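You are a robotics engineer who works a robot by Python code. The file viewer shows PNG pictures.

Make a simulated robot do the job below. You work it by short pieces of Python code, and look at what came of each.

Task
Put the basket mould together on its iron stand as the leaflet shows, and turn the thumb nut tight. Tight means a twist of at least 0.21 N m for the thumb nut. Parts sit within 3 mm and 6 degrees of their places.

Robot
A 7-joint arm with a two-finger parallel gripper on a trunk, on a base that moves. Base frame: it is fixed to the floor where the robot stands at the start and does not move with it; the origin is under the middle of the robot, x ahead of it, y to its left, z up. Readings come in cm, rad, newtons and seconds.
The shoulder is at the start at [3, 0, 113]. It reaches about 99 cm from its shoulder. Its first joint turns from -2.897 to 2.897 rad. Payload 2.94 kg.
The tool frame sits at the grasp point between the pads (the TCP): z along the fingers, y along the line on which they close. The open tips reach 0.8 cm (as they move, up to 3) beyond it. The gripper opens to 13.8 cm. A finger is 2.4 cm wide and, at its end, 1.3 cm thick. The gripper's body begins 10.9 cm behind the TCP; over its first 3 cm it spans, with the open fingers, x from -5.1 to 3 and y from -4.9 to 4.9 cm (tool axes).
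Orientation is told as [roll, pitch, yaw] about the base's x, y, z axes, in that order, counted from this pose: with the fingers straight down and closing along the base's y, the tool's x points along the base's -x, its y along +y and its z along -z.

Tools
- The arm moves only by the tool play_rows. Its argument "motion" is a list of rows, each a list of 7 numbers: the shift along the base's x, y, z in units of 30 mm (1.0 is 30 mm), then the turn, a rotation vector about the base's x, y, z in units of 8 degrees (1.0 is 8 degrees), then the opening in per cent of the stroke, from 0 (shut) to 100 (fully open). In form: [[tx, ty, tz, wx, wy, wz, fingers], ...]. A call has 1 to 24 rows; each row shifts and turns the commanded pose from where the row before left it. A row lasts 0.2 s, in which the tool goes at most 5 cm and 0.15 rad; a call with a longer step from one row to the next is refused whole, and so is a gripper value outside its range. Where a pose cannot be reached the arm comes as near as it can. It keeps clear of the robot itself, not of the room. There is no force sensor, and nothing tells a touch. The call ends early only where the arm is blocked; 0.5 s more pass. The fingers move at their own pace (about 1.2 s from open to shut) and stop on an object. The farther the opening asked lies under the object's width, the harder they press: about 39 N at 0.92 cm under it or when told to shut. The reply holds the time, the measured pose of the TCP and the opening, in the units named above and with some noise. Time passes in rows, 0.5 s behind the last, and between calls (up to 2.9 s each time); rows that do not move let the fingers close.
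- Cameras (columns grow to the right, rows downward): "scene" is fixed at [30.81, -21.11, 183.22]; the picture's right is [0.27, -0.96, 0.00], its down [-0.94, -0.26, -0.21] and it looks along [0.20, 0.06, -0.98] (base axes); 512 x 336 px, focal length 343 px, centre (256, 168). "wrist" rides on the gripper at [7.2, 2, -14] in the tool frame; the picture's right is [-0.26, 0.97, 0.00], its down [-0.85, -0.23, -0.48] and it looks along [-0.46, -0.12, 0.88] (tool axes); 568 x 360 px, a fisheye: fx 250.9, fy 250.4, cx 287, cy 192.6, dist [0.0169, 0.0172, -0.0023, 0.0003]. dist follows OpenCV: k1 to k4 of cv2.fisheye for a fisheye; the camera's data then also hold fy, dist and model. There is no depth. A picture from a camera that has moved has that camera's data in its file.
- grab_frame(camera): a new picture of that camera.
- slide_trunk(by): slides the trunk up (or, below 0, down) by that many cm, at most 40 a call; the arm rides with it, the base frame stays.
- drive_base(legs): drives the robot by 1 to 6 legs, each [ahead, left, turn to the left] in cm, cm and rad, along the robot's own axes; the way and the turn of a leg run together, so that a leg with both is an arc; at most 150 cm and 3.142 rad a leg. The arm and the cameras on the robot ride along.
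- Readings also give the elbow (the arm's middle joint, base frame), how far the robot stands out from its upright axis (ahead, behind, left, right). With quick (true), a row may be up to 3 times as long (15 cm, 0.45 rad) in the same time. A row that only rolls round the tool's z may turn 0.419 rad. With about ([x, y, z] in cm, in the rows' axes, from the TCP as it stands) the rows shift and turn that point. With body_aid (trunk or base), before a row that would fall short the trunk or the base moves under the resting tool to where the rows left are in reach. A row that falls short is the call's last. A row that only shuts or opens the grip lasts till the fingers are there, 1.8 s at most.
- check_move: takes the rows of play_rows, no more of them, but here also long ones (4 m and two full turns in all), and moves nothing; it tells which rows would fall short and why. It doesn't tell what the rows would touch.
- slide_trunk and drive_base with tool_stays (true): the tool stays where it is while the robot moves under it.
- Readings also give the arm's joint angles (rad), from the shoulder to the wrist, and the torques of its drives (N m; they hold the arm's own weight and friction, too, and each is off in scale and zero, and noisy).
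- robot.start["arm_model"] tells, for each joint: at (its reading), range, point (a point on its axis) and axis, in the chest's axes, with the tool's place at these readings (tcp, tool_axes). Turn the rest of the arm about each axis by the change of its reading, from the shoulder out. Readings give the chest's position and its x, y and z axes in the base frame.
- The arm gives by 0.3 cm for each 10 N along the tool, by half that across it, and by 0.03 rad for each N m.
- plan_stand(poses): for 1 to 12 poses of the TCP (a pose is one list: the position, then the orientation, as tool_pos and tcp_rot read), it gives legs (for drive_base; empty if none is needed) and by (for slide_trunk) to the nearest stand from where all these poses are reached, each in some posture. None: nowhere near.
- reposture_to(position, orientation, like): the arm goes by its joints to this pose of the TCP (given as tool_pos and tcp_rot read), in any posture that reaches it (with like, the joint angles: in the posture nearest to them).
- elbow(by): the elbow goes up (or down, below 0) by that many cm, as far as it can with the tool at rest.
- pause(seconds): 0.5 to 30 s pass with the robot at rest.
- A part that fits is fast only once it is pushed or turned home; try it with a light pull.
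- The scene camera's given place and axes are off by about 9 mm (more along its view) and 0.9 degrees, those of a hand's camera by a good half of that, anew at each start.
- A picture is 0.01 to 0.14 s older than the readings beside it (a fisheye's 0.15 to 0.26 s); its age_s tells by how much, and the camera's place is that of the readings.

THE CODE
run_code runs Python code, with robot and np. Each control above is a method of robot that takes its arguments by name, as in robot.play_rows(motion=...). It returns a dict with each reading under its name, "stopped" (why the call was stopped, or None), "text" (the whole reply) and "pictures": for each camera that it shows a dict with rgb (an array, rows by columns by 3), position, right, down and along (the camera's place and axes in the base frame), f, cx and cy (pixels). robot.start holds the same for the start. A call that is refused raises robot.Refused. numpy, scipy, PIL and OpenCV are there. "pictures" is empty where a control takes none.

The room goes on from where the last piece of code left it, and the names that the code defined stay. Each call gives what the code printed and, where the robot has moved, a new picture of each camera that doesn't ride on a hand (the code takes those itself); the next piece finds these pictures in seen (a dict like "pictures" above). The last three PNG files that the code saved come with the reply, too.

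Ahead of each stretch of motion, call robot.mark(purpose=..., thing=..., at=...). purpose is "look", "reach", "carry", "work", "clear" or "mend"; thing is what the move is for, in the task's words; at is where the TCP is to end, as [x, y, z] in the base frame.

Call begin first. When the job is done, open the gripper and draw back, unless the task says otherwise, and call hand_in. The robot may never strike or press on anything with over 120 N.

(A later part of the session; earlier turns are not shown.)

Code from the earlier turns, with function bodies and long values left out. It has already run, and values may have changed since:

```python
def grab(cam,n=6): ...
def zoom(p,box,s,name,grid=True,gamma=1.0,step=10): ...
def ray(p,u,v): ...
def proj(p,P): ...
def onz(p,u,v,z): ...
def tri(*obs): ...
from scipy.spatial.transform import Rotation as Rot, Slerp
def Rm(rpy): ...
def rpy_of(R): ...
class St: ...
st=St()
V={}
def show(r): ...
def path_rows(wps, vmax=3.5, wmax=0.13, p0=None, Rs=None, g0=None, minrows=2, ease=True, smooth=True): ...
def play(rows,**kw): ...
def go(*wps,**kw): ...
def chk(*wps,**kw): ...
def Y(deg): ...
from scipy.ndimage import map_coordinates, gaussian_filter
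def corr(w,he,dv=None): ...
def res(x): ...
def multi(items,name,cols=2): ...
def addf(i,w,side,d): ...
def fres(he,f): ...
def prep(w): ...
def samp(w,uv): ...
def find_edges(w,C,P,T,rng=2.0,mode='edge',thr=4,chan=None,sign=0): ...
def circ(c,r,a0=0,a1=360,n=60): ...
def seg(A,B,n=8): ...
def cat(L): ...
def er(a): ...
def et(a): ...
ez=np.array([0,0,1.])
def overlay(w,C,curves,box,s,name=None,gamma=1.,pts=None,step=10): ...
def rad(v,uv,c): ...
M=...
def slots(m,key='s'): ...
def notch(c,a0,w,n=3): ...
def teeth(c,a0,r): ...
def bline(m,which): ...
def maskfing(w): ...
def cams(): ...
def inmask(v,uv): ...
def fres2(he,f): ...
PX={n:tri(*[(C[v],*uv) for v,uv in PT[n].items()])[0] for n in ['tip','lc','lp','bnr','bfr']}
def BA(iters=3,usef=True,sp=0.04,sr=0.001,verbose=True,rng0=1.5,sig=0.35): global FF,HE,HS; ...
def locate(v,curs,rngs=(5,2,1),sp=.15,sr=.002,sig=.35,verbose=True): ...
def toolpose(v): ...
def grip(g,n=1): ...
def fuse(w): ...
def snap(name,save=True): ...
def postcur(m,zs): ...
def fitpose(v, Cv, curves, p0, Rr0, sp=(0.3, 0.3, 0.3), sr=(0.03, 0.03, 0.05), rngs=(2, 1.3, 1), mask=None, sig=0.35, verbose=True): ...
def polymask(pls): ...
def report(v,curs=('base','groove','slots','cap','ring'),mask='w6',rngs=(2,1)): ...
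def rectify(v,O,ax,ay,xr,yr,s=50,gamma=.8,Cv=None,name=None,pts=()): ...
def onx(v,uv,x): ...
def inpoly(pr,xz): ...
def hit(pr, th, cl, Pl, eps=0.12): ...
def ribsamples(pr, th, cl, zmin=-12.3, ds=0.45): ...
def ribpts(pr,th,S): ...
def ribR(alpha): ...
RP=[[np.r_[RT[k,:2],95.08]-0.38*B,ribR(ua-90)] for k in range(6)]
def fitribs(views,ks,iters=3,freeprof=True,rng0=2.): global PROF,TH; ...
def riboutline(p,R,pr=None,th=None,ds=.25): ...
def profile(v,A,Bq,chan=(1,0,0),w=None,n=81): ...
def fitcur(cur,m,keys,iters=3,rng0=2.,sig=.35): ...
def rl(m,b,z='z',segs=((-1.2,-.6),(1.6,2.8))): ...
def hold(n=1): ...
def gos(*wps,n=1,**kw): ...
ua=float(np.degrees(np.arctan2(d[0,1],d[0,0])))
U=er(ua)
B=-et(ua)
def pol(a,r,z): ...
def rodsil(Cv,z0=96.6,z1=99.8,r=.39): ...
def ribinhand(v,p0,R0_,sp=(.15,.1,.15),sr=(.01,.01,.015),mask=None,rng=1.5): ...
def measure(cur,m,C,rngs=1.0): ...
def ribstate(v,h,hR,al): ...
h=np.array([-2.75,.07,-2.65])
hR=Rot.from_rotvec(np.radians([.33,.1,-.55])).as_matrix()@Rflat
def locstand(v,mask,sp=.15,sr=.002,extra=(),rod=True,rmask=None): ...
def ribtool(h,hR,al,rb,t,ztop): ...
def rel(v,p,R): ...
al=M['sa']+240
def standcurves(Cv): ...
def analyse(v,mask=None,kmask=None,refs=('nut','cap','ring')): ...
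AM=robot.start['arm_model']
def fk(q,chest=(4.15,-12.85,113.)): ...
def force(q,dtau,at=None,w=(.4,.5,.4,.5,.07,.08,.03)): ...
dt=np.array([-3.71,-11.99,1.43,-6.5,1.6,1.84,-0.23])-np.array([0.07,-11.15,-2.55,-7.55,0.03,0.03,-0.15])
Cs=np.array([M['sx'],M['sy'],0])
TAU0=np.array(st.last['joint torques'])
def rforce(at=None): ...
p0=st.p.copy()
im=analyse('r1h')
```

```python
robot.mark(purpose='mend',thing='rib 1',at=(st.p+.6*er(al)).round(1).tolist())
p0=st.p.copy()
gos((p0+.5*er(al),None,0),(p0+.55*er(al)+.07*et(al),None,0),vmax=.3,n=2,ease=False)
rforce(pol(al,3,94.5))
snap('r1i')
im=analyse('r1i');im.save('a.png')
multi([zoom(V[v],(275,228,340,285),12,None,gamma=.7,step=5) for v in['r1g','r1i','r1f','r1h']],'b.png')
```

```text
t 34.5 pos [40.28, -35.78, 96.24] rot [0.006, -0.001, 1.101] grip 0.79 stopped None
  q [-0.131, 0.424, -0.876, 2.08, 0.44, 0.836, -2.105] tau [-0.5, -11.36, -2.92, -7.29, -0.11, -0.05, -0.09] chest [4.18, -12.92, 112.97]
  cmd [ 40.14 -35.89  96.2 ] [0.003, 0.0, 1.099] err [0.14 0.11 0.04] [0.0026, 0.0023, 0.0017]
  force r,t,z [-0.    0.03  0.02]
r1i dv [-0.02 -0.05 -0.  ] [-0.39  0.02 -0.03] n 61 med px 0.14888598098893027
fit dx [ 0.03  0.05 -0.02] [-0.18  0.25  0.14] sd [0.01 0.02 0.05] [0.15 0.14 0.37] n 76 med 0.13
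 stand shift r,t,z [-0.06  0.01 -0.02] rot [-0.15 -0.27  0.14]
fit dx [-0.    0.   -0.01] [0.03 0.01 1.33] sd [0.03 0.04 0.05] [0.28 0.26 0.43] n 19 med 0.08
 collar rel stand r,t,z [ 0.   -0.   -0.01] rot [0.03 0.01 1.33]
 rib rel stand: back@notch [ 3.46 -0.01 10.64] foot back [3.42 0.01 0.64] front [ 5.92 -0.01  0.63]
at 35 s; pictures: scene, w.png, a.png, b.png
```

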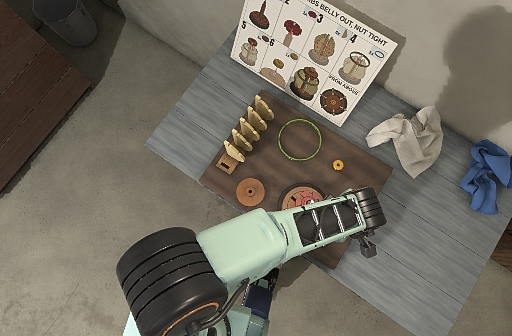

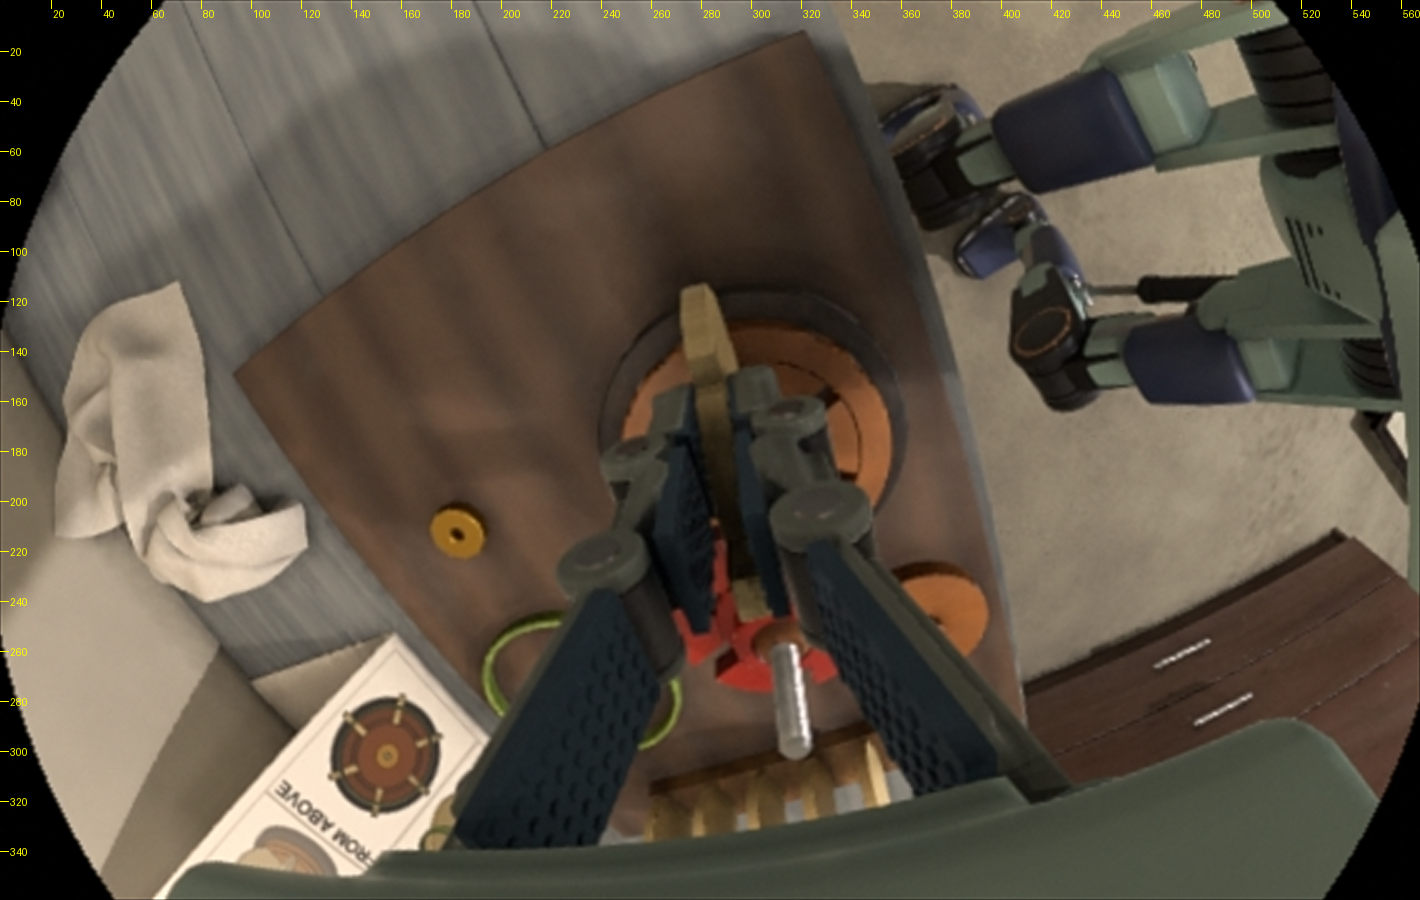

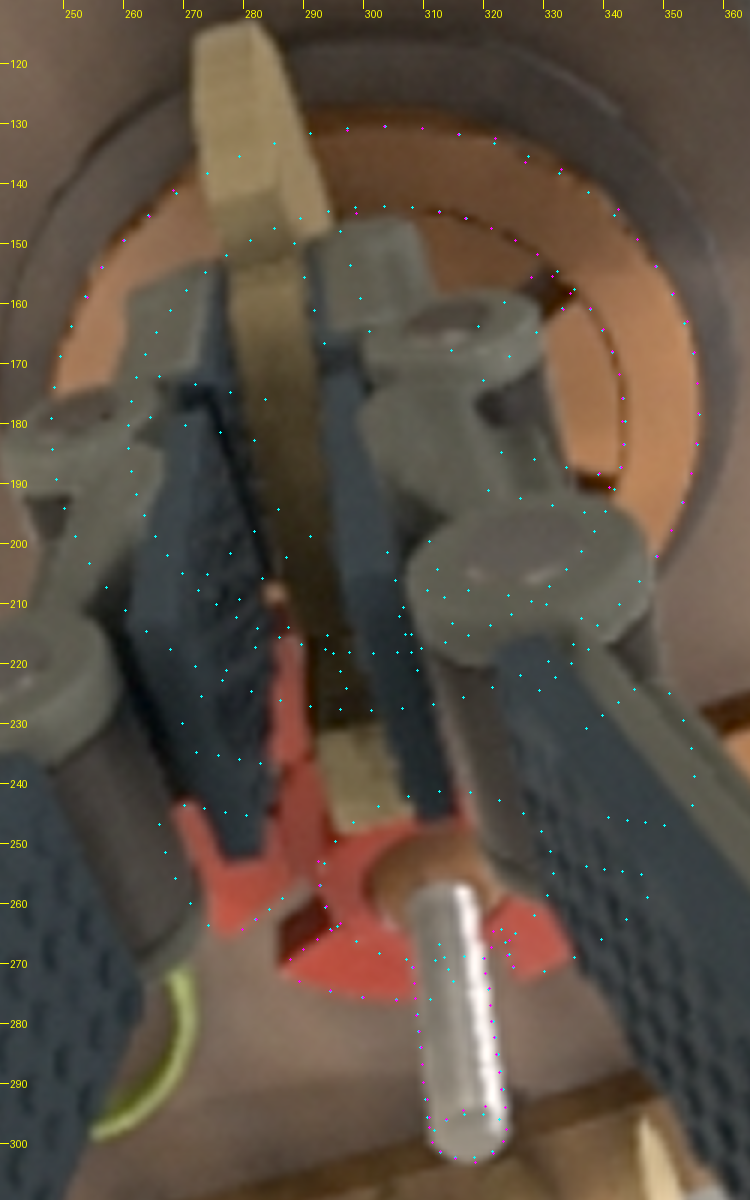

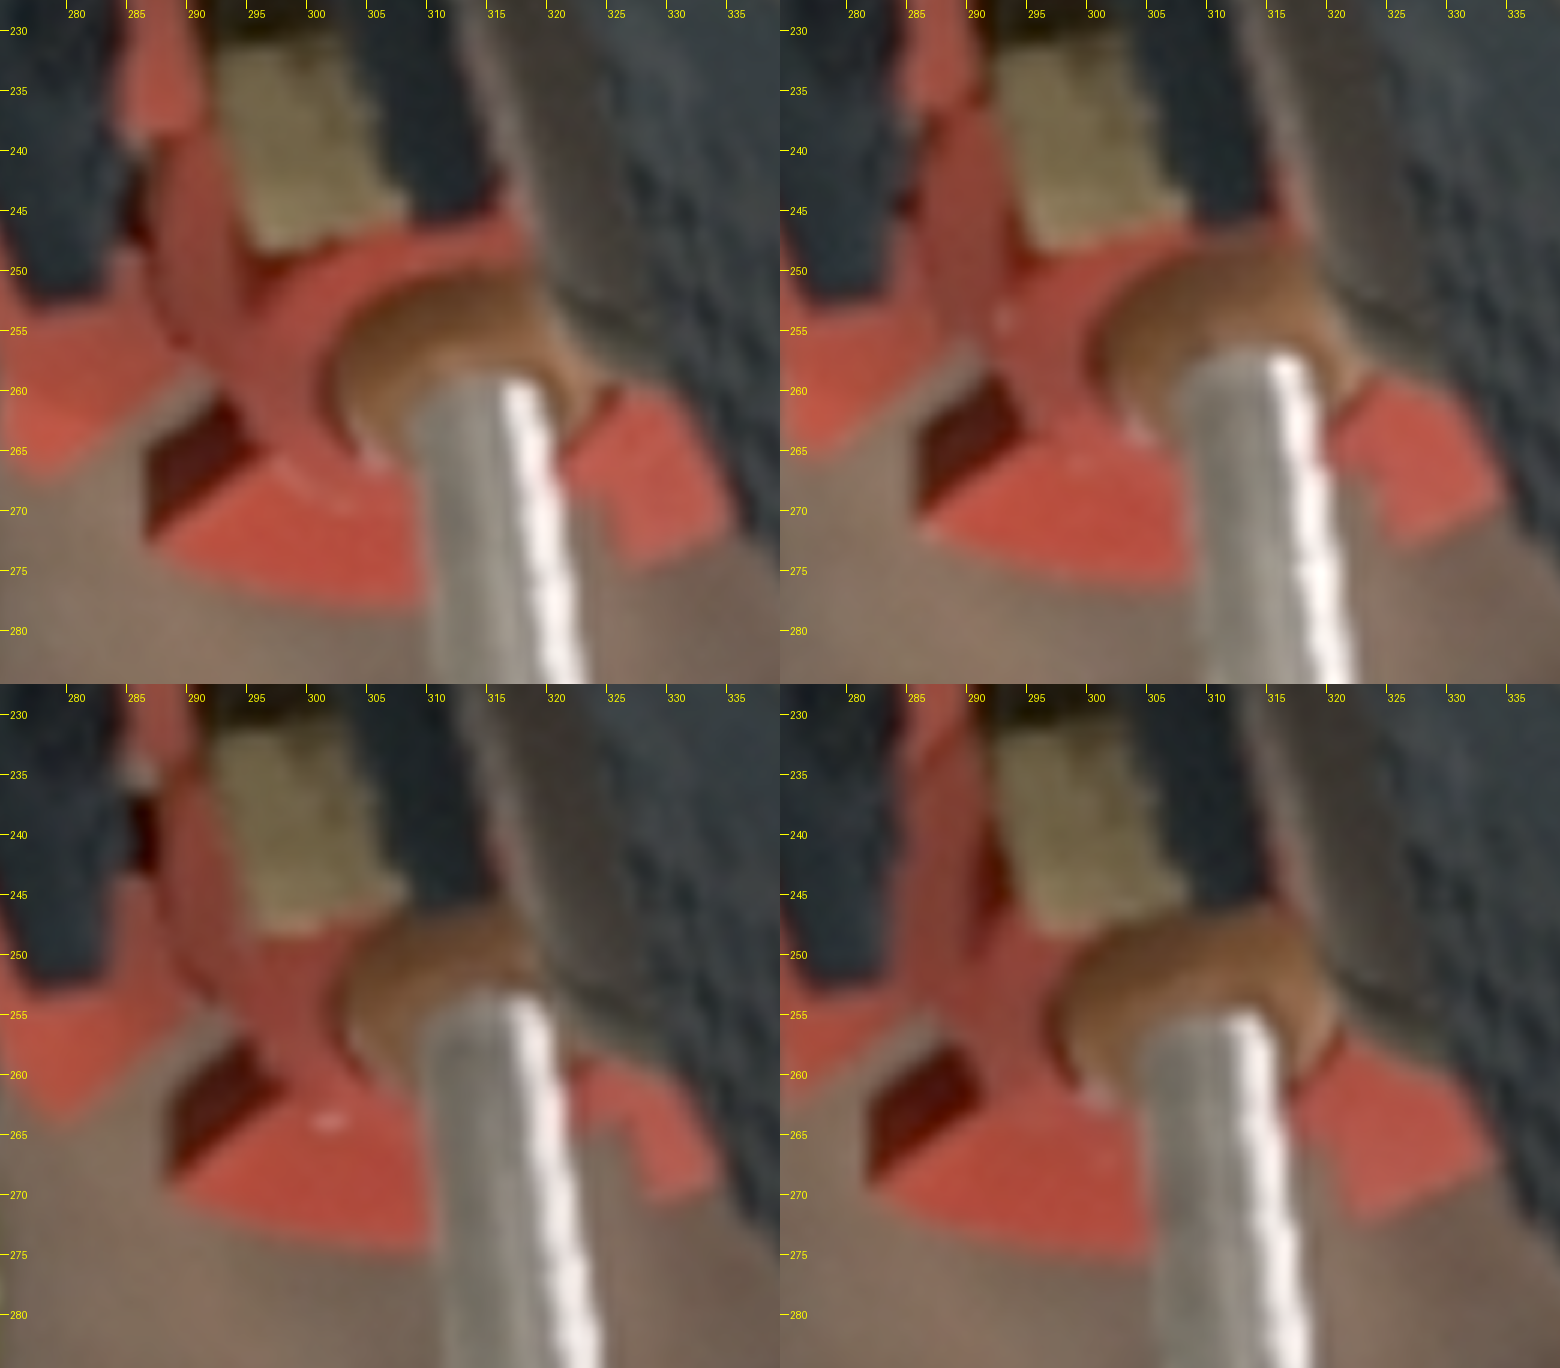

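```python
robot.mark(purpose='work',thing='rib 1',at=pol(al,4.85,94.5).round(1).tolist())
p0=st.p.copy()
gos((p0-.6*er(al)+.01*et(al),None,0),vmax=.2,n=2,ease=False)
rforce(pol(al,3,94.5))
snap('r1j')
im=analyse('r1j');im.save('a.png')
```

```text
t 35.8 pos [40.47, -35.29, 96.18] rot [0.006, -0.001, 1.101] grip 0.79 stopped None
  q [-0.147, 0.421, -0.874, 2.086, 0.436, 0.833, -2.087] tau [0.27, -10.57, -2.45, -7.78, 0.05, 0.11, -0.17] chest [4.18, -12.93, 112.97]
  cmd [ 40.41 -35.35  96.2 ] [0.003, 0.0, 1.099] err [ 0.06  0.06 -0.02] [0.0026, 0.0023, 0.0017]
  force r,t,z [-0.71 -0.18 -0.39]
r1j dv [ 0.01 -0.01 -0.01] [-0.18  0.01  0.57] n 60 med px 0.12907874668869218
fit dx [ 0.02  0.02 -0.  ] [-0.16  0.29  0.16] sd [0.01 0.01 0.04] [0.15 0.12 0.34] n 86 med 0.18
 stand shift r,t,z [-0.03  0.01 -0.  ] rot [-0.19 -0.27  0.16]
fit dx [-0.04  0.01 -0.  ] [ 0.08 -0.09  1.18] sd [0.03 0.04 0.05] [0.28 0.26 0.46] n 18 med 0.07
 collar rel stand r,t,z [ 0.01 -0.04 -0.  ] rot [ 0.08 -0.09  1.18]
 rib rel stand: back@notch [ 2.83 -0.08 10.59] foot back [ 2.8  -0.05  0.59] front [ 5.3  -0.07  0.58]
at 36 s; pictures: scene, w.png, a.png
```

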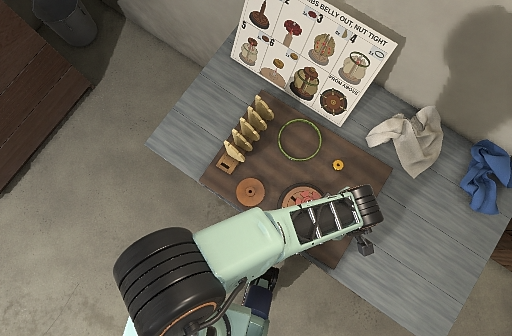

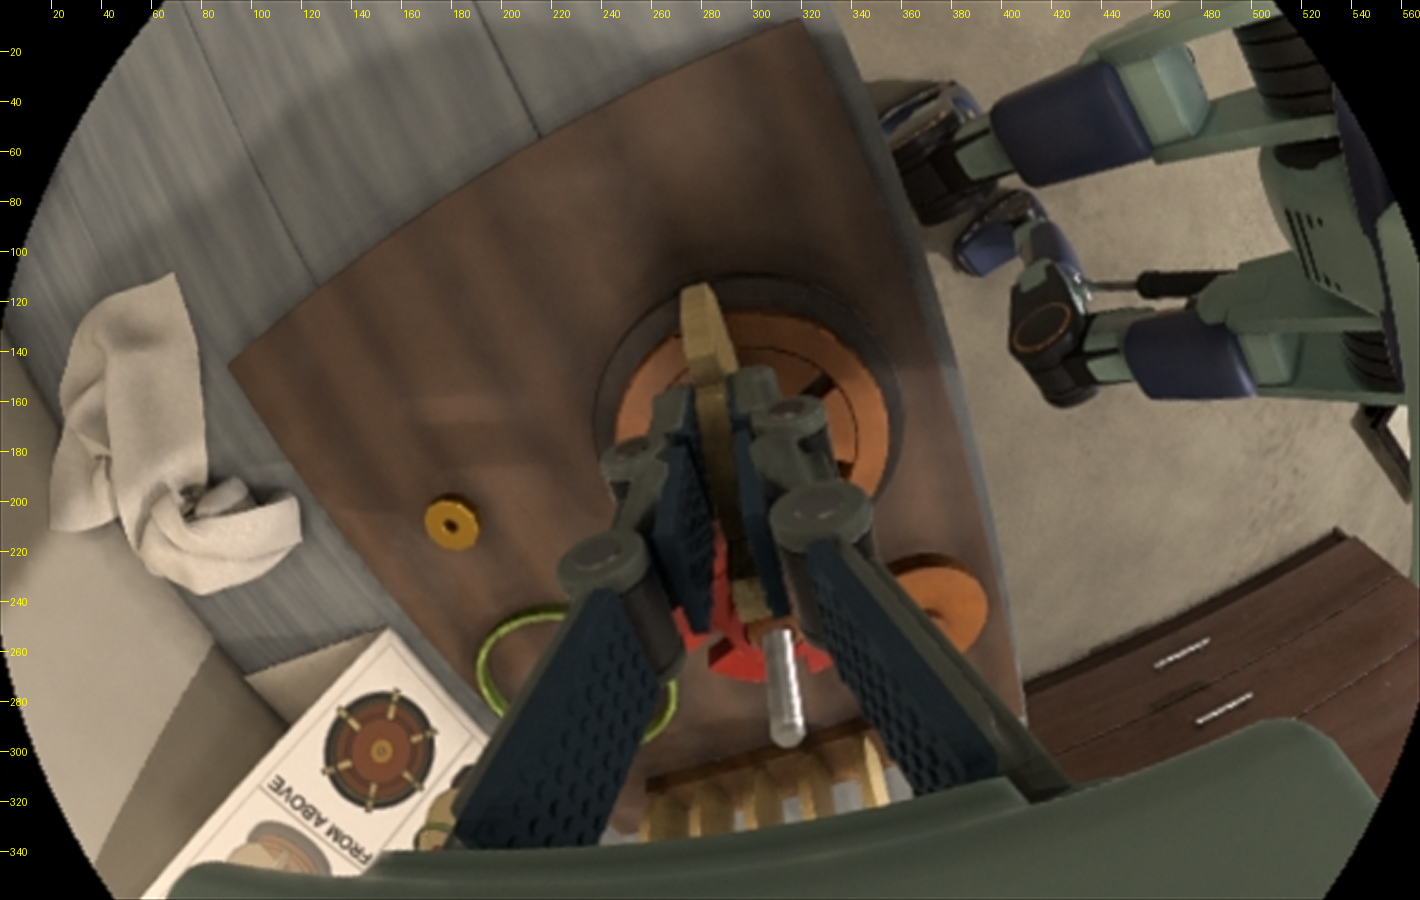

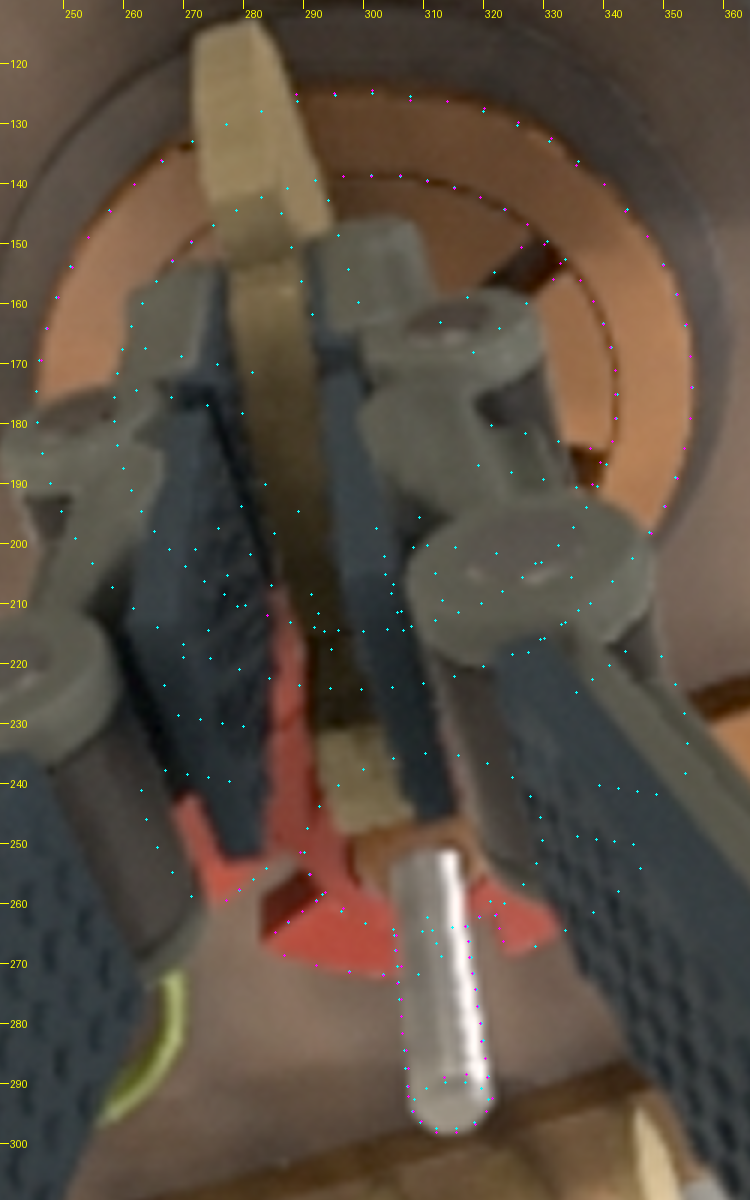

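```python
M['sx']+=.02;M['sy']+=.03;Cs=np.array([M['sx'],M['sy'],0])
p0=st.p.copy()
gos((p0-.74*er(al)+.03*et(al)-.2*ez,None,0),vmax=.3,n=2,ease=False)
rforce(pol(al,3,94.5))
snap('r1k')
im=analyse('r1k');im.save('a.png')
C=cams()
# leaflet plane and its top view
lp=PX['lp'];lc=PX['lc'];lx=-et(ua)*1.;lx=B;ly=(lp-lc)-((lp-lc)@B)*B;ly/=np.linalg.norm(ly)
rectify('w4',lp,lx,ly,(-5,5),(-5,5),120,name='b.png')
```

```text
t 36.9 pos [40.84, -34.64, 96.05] rot [0.006, -0.001, 1.101] grip 0.79 stopped None
  q [-0.161, 0.424, -0.867, 2.089, 0.44, 0.826, -2.068] tau [0.26, -11.03, -2.45, -7.75, 0.07, 0.12, -0.17] chest [4.18, -12.93, 112.97]
  cmd [ 40.76 -34.7   96.  ] [0.003, 0.0, 1.099] err [0.08 0.06 0.05] [0.0026, 0.0023, 0.0017]
  force r,t,z [-0.77 -0.16  0.25]
r1k dv [ 0.04  0.05 -0.04] [0.22 0.16 0.49] n 63 med px 0.14384478459050282
fit dx [-0.03 -0.02 -0.01] [-0.09  0.24 -0.1 ] sd [0.01 0.01 0.04] [0.13 0.11 0.3 ] n 88 med 0.17
 stand shift r,t,z [ 0.03 -0.01 -0.01] rot [-0.18 -0.18 -0.1 ]
fit dx [-0.01  0.03  0.01] [ 0.03 -0.04  2.23] sd [0.02 0.04 0.04] [0.28 0.26 0.52] n 14 med 0.03
 collar rel stand r,t,z [-0.02 -0.02  0.01] rot [ 0.03 -0.04  2.23]
 rib rel stand: back@notch [ 1.93  0.02 10.34] foot back [1.91 0.05 0.34] front [4.41 0.04 0.33]
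at 37 s; pictures: scene, w.png, a.png, b.png
```

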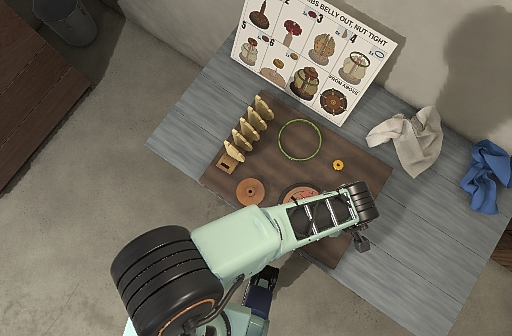

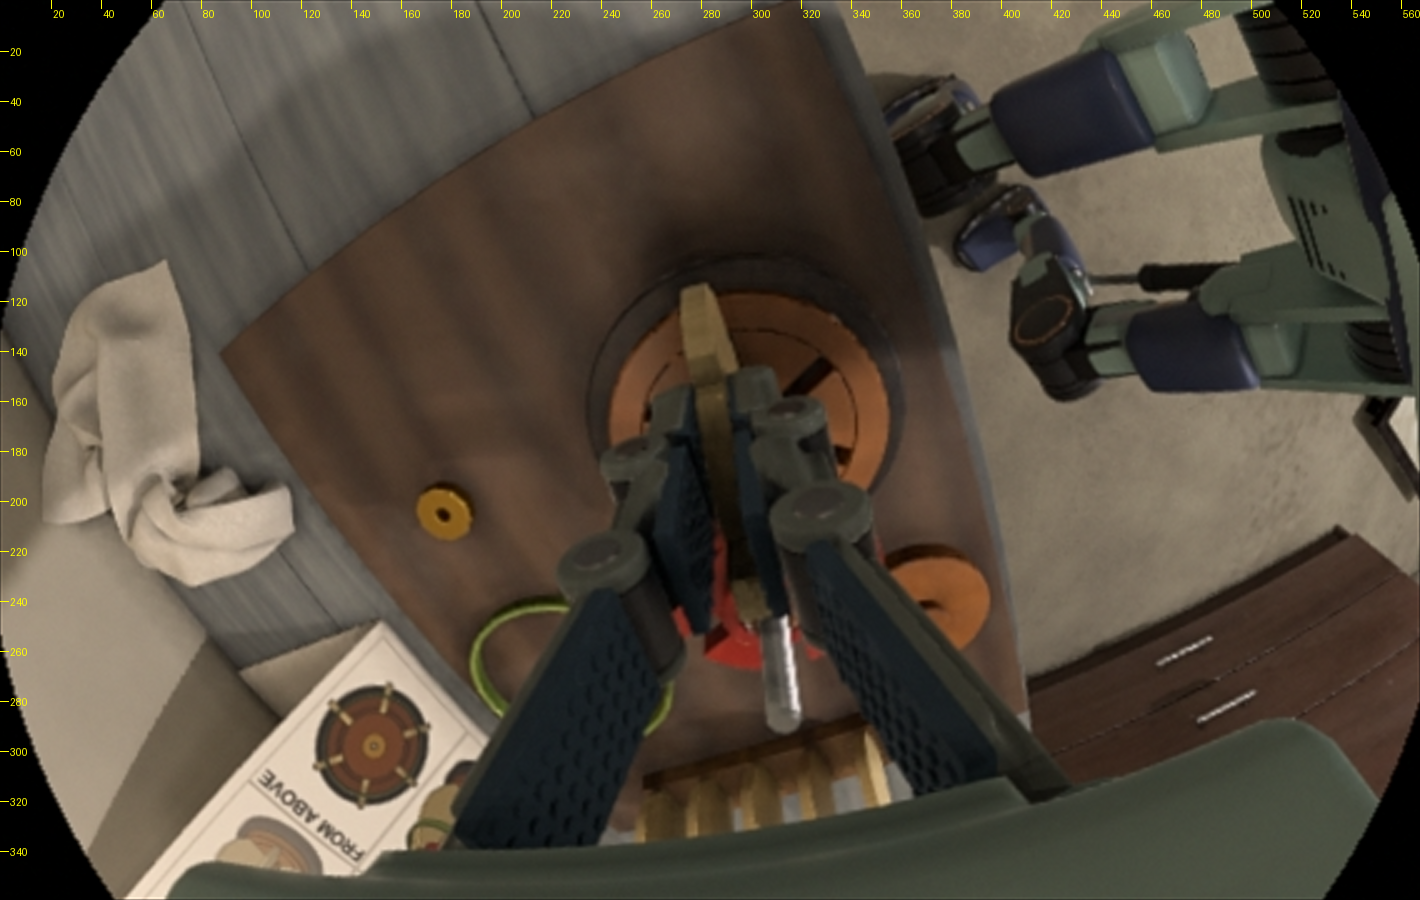

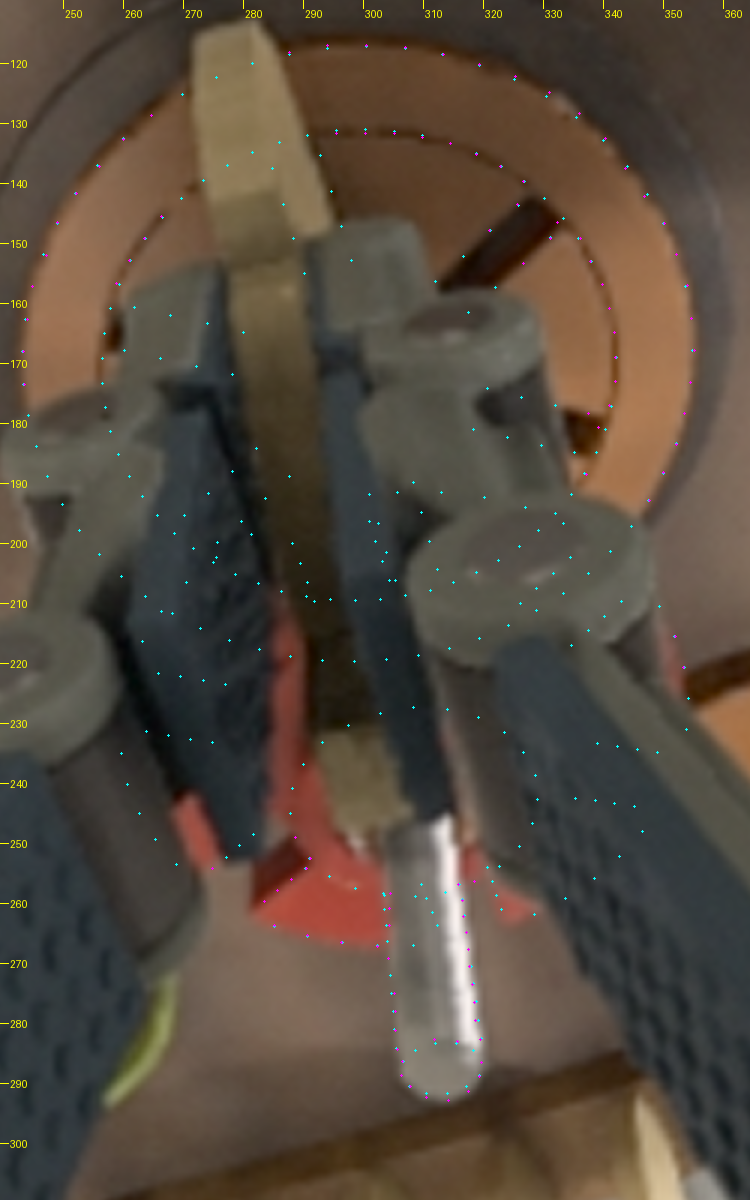

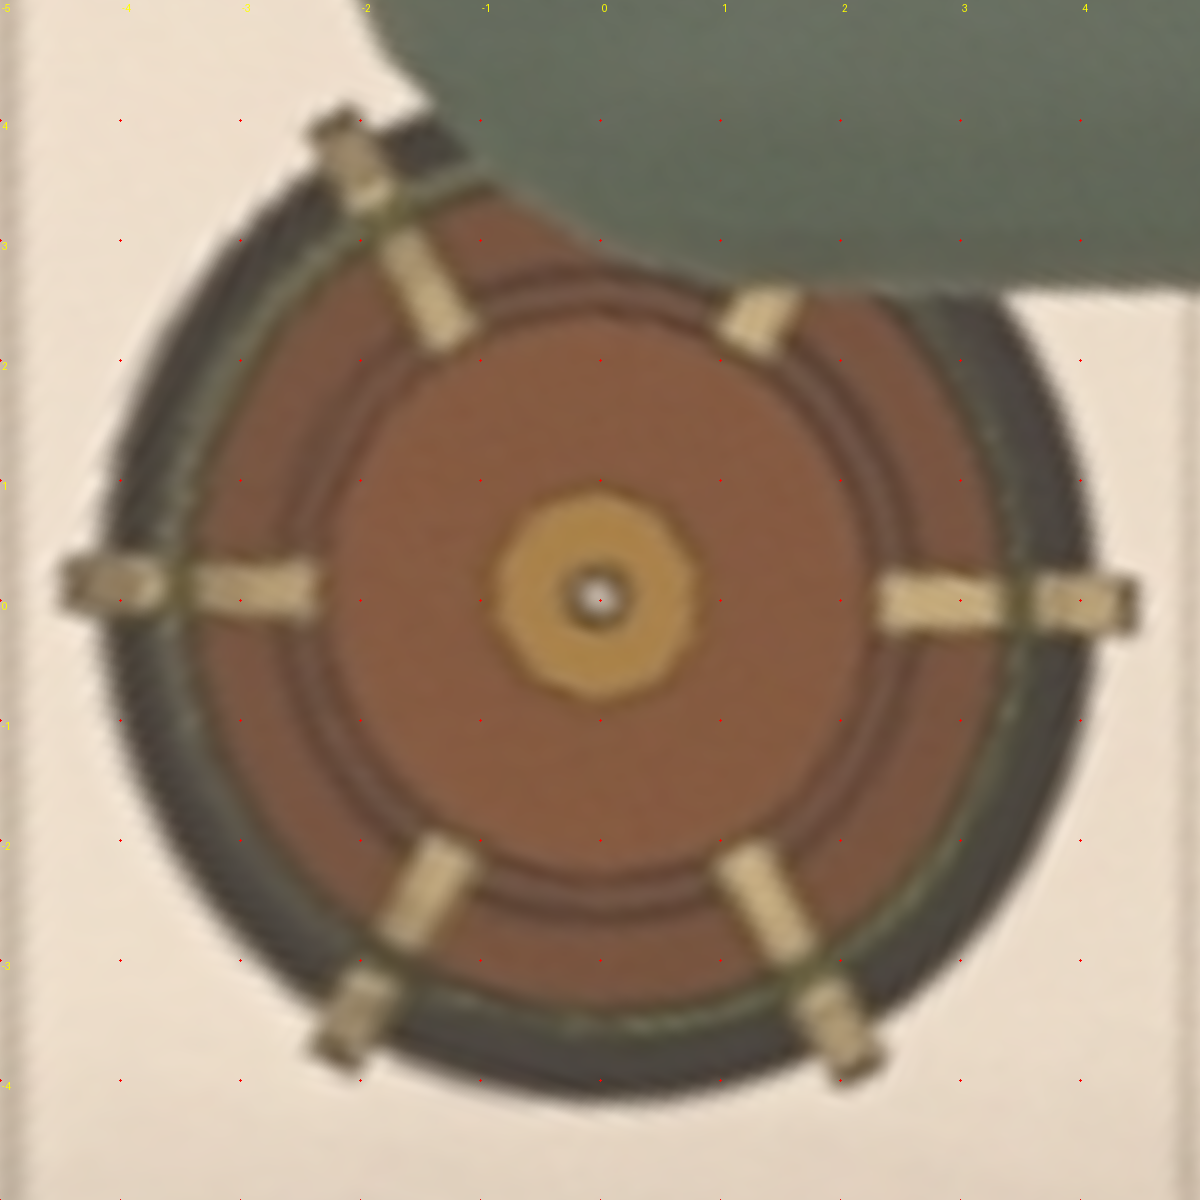

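```python
C=cams()
p,R=toolpose('r1b')
o=np.r_[RP[0][0][:2],82.63]
for uo in (1.6,-1.0):
    r=np.linspace(-1.5,4.5,241);pf=profile('r1b',o+uo*U-1.5*B,o+uo*U+4.5*B,w=.25*U,n=241);g=gaussian_filter(pf,3,order=2)
    print('seams',r[40:70][g[40:70].argmax()],r[150:180][g[150:180].argmax()])
def slotline(al,z=None):
    c=np.array([M['sx'],M['sy'],z or M['sz']]);return np.concatenate([seg(c+1.91*er(al)+s*.44*et(al),c+4.72*er(al)+s*.44*et(al),14)[0] for s in(-1,1)])
ims=[]
for v in['r1k','r1f']:
    p,R=toolpose(v)
    ims+=[zoom(V[v],(268,108,308,156),16,None,gamma=.55,step=5),overlay(V[v],C[v],[slotline(al),riboutline(p+R@h,R@hR,th=.8)],(268,108,308,156),16,None,gamma=.55,step=5)]
multi(ims,'a.png')
```

```text
seams -0.19999999999999996 2.6500000000000004
seams -0.22499999999999987 2.6000000000000005
at 37 s; pictures: a.png
```

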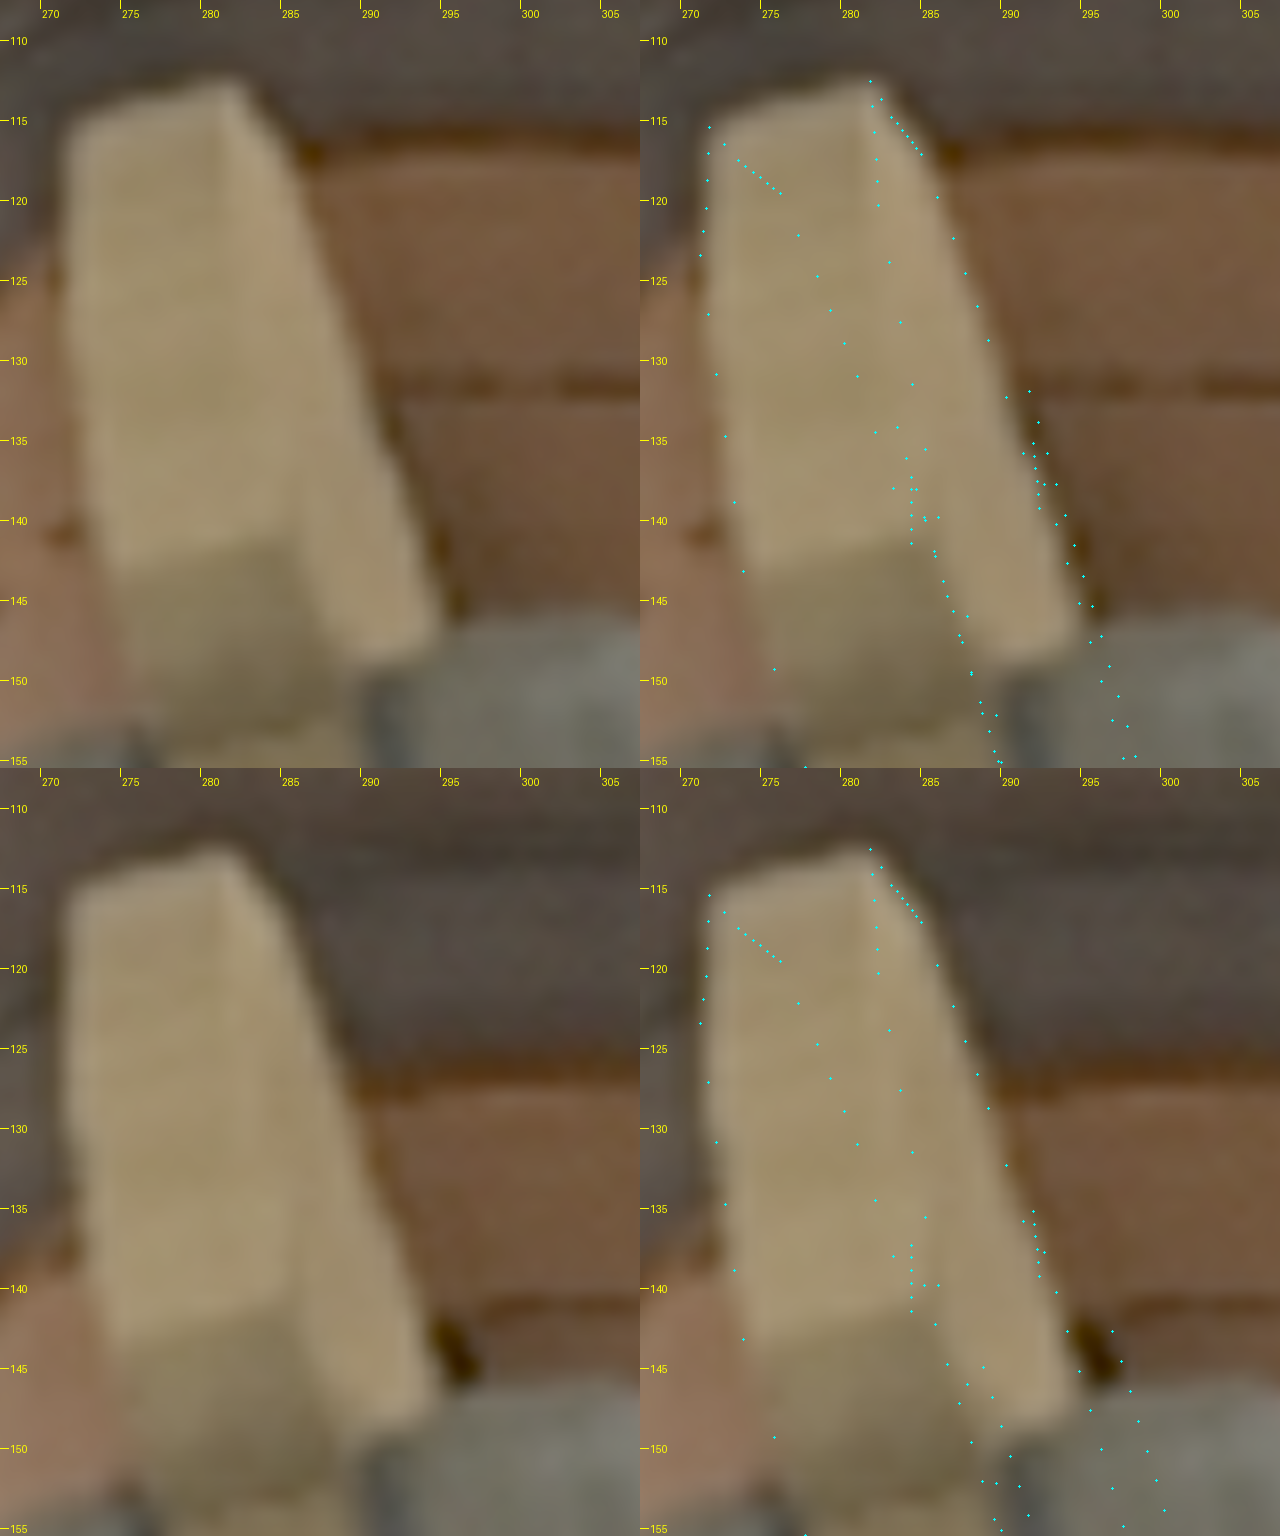

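```python
p0=st.p.copy();TAU0=np.array(st.last['joint torques'])
q=p0+.19*er(al)-.06*et(al)
gos((q-.05*ez,None,0),(q-.55*ez,None,0),vmax=.22,n=2,ease=False)
rforce(pol(al,3.3,84.3))
snap('r1l')
im=analyse('r1l');im.save('a.png')
```

```text
t 38.2 pos [40.69, -34.76, 95.42] rot [0.006, -0.001, 1.101] grip 0.79 stopped None
  q [-0.145, 0.435, -0.855, 2.093, 0.452, 0.813, -2.084] tau [-0.43, -10.79, -2.99, -7.14, -0.14, -0.04, -0.09] chest [4.18, -12.93, 112.97]
  cmd [ 40.63 -34.85  95.45] [0.003, 0.0, 1.099] err [ 0.06  0.09 -0.03] [0.0026, 0.0023, 0.0017]
  force r,t,z [ 0.71  0.03 -1.08]
r1l dv [0.01 0.01 0.05] [ 0.51 -0.3   0.32] n 62 med px 0.13010250031642073
fit dx [-0.01 -0.01 -0.01] [-0.46  0.4   0.06] sd [0.01 0.01 0.04] [0.15 0.13 0.31] n 85 med 0.19
 stand shift r,t,z [ 0.01 -0.01 -0.01] rot [-0.15 -0.59  0.06]
fit dx [-0.05 -0.02  0.02] [ 0.07 -0.04  1.41] sd [0.02 0.03 0.04] [0.28 0.26 0.37] n 19 med 0.06
 collar rel stand r,t,z [ 0.03 -0.03  0.02] rot [ 0.07 -0.04  1.41]
 rib rel stand: back@notch [ 2.28 -0.03  9.83] foot back [ 2.18 -0.   -0.17] front [ 4.68 -0.01 -0.19]
at 38 s; pictures: scene, w.png, a.png
```

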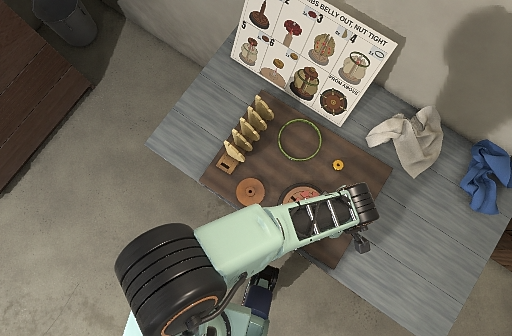

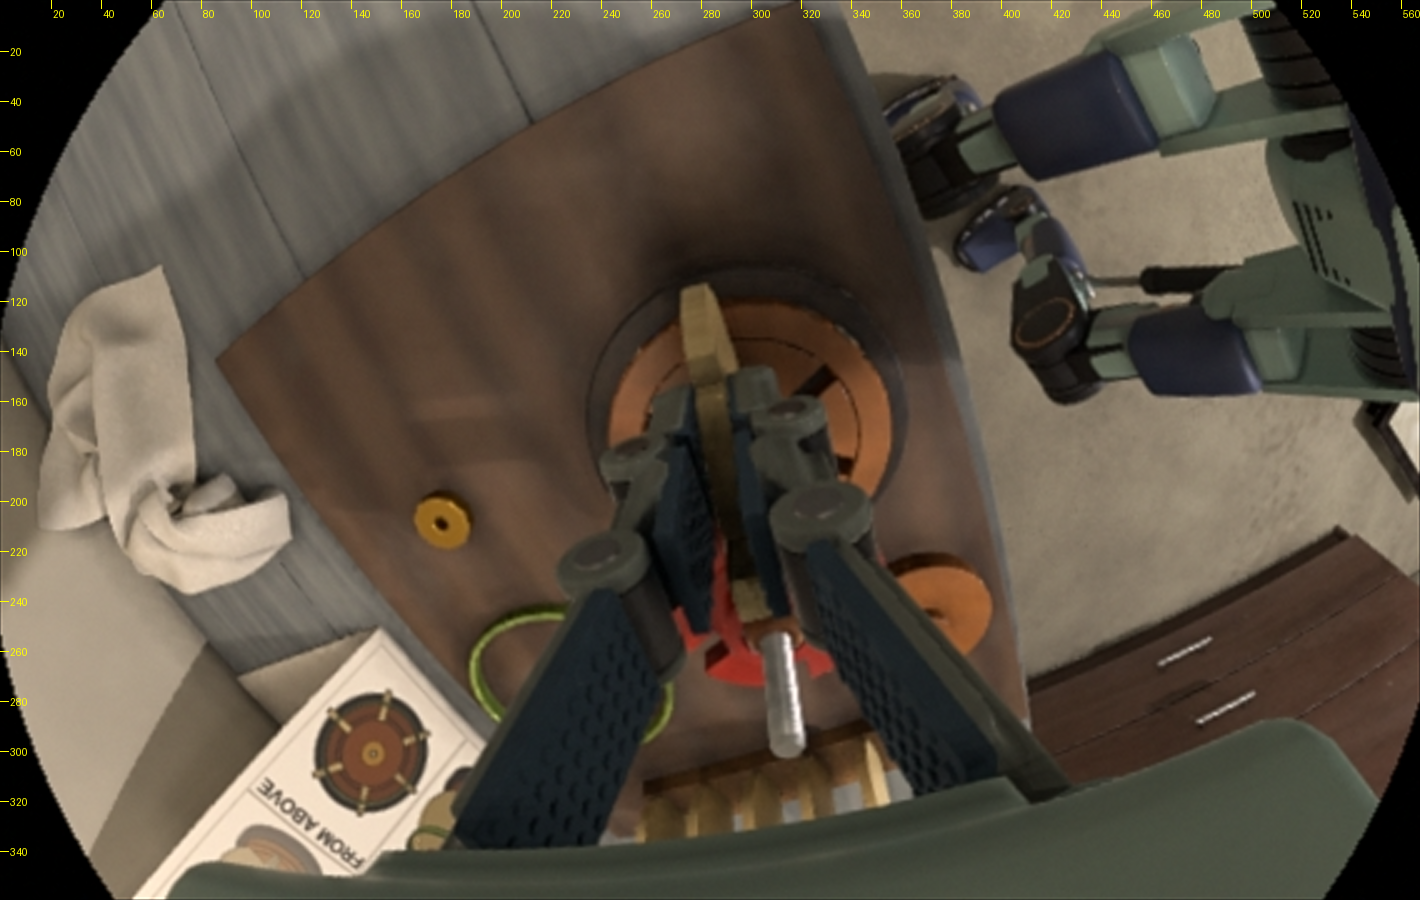

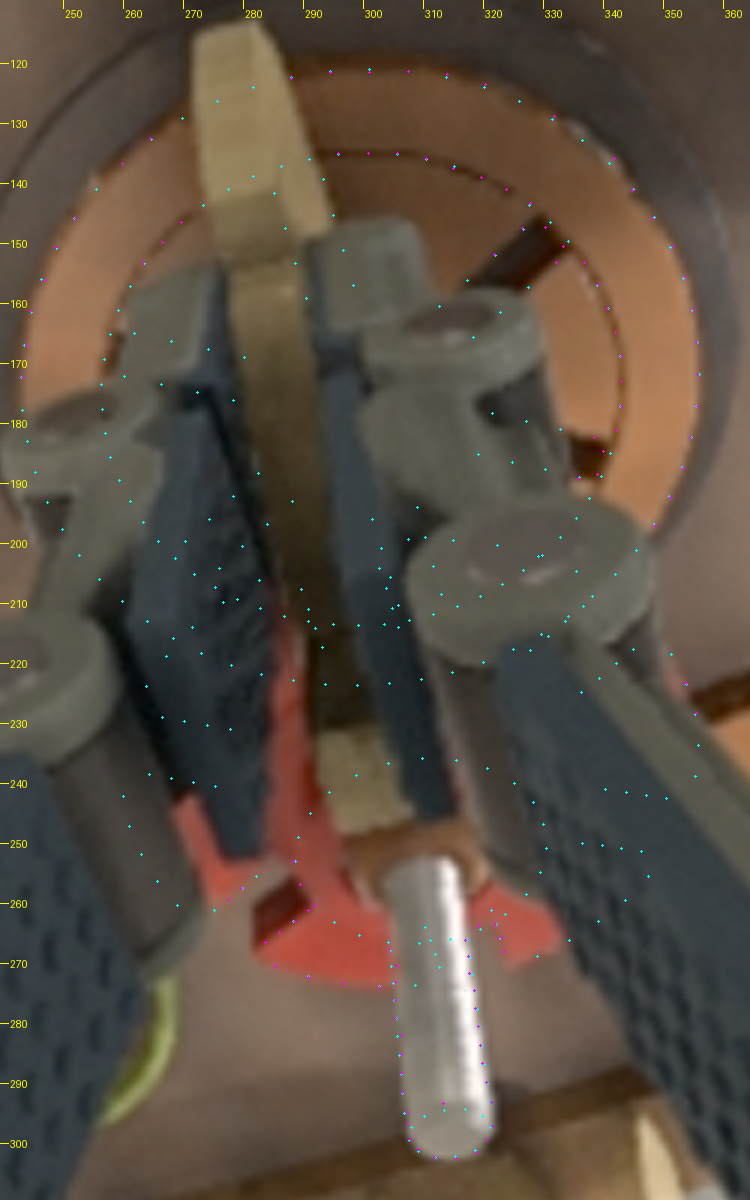

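```python
TAU0=np.array(st.last['joint torques'])
def getF(at=None):
    F,_=force(st.last['joint angles'],np.array(st.last['joint torques'])-TAU0,at=at);F=ribR(al).T@F;print('  force r,t,z',F);return F
gos((st.p-.5*ez-.03*er(al),None,0),vmax=.3,n=1,ease=False)
F=getF(pol(al,3.3,84.3))
if F[2]>-4:
    gos((st.p-1.15*ez,None,0),vmax=.4,n=2,ease=False);F=getF(pol(al,3.3,84.3))
snap('r1m')
im=analyse('r1m');im.save('a.png')
```

```text
t 38.9 pos [40.79, -34.75, 95.0] rot [0.009, -0.004, 1.101] grip 0.79 stopped None
  q [-0.131, 0.443, -0.843, 2.094, 0.464, 0.808, -2.096] tau [0.7, -10.82, -2.98, -7.86, -0.19, -0.3, -0.16] chest [4.18, -12.91, 112.97]
  cmd [ 40.64 -34.82  94.95] [0.003, 0.0, 1.099] err [0.15 0.07 0.05] [0.0066, 0.0036, 0.0017]
  force r,t,z [0.63 0.43 0.46]
t 40.1 pos [40.81, -34.74, 94.02] rot [0.008, -0.005, 1.103] grip 0.79 stopped None
  q [-0.11, 0.463, -0.82, 2.096, 0.485, 0.789, -2.114] tau [-0.12, -7.66, -1.57, -4.81, 0.04, -0.65, -0.04] chest [4.16, -12.81, 112.92]
  cmd [ 40.64 -34.82  93.8 ] [0.003, 0.0, 1.099] err [0.17 0.08 0.22] [0.007, 0.0022, 0.0037]
  force r,t,z [ -0.22   1.55 -12.12]
r1m dv [ 0.02 -0.02  0.09] [ 0.25 -0.43  0.25] n 61 med px 0.13013166256126918
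fit dx [-0.03  0.01 -0.05] [-0.05  0.21 -0.18] sd [0.01 0.01 0.04] [0.14 0.12 0.33] n 80 med 0.16
 stand shift r,t,z [ 0.01 -0.03 -0.05] rot [-0.16 -0.13 -0.18]
fit dx [-0.01  0.01  0.04] [ 0.07 -0.09  2.66] sd [0.03 0.04 0.04] [0.26 0.25 0.36] n 23 med 0.1
 collar rel stand r,t,z [-0.   -0.01  0.04] rot [ 0.07 -0.09  2.66]
 rib rel stand: back@notch [2.16 0.07 8.53] foot back [ 2.1   0.09 -1.47] front [ 4.6   0.09 -1.48]
at 40 s; pictures: scene, w.png, a.png
```

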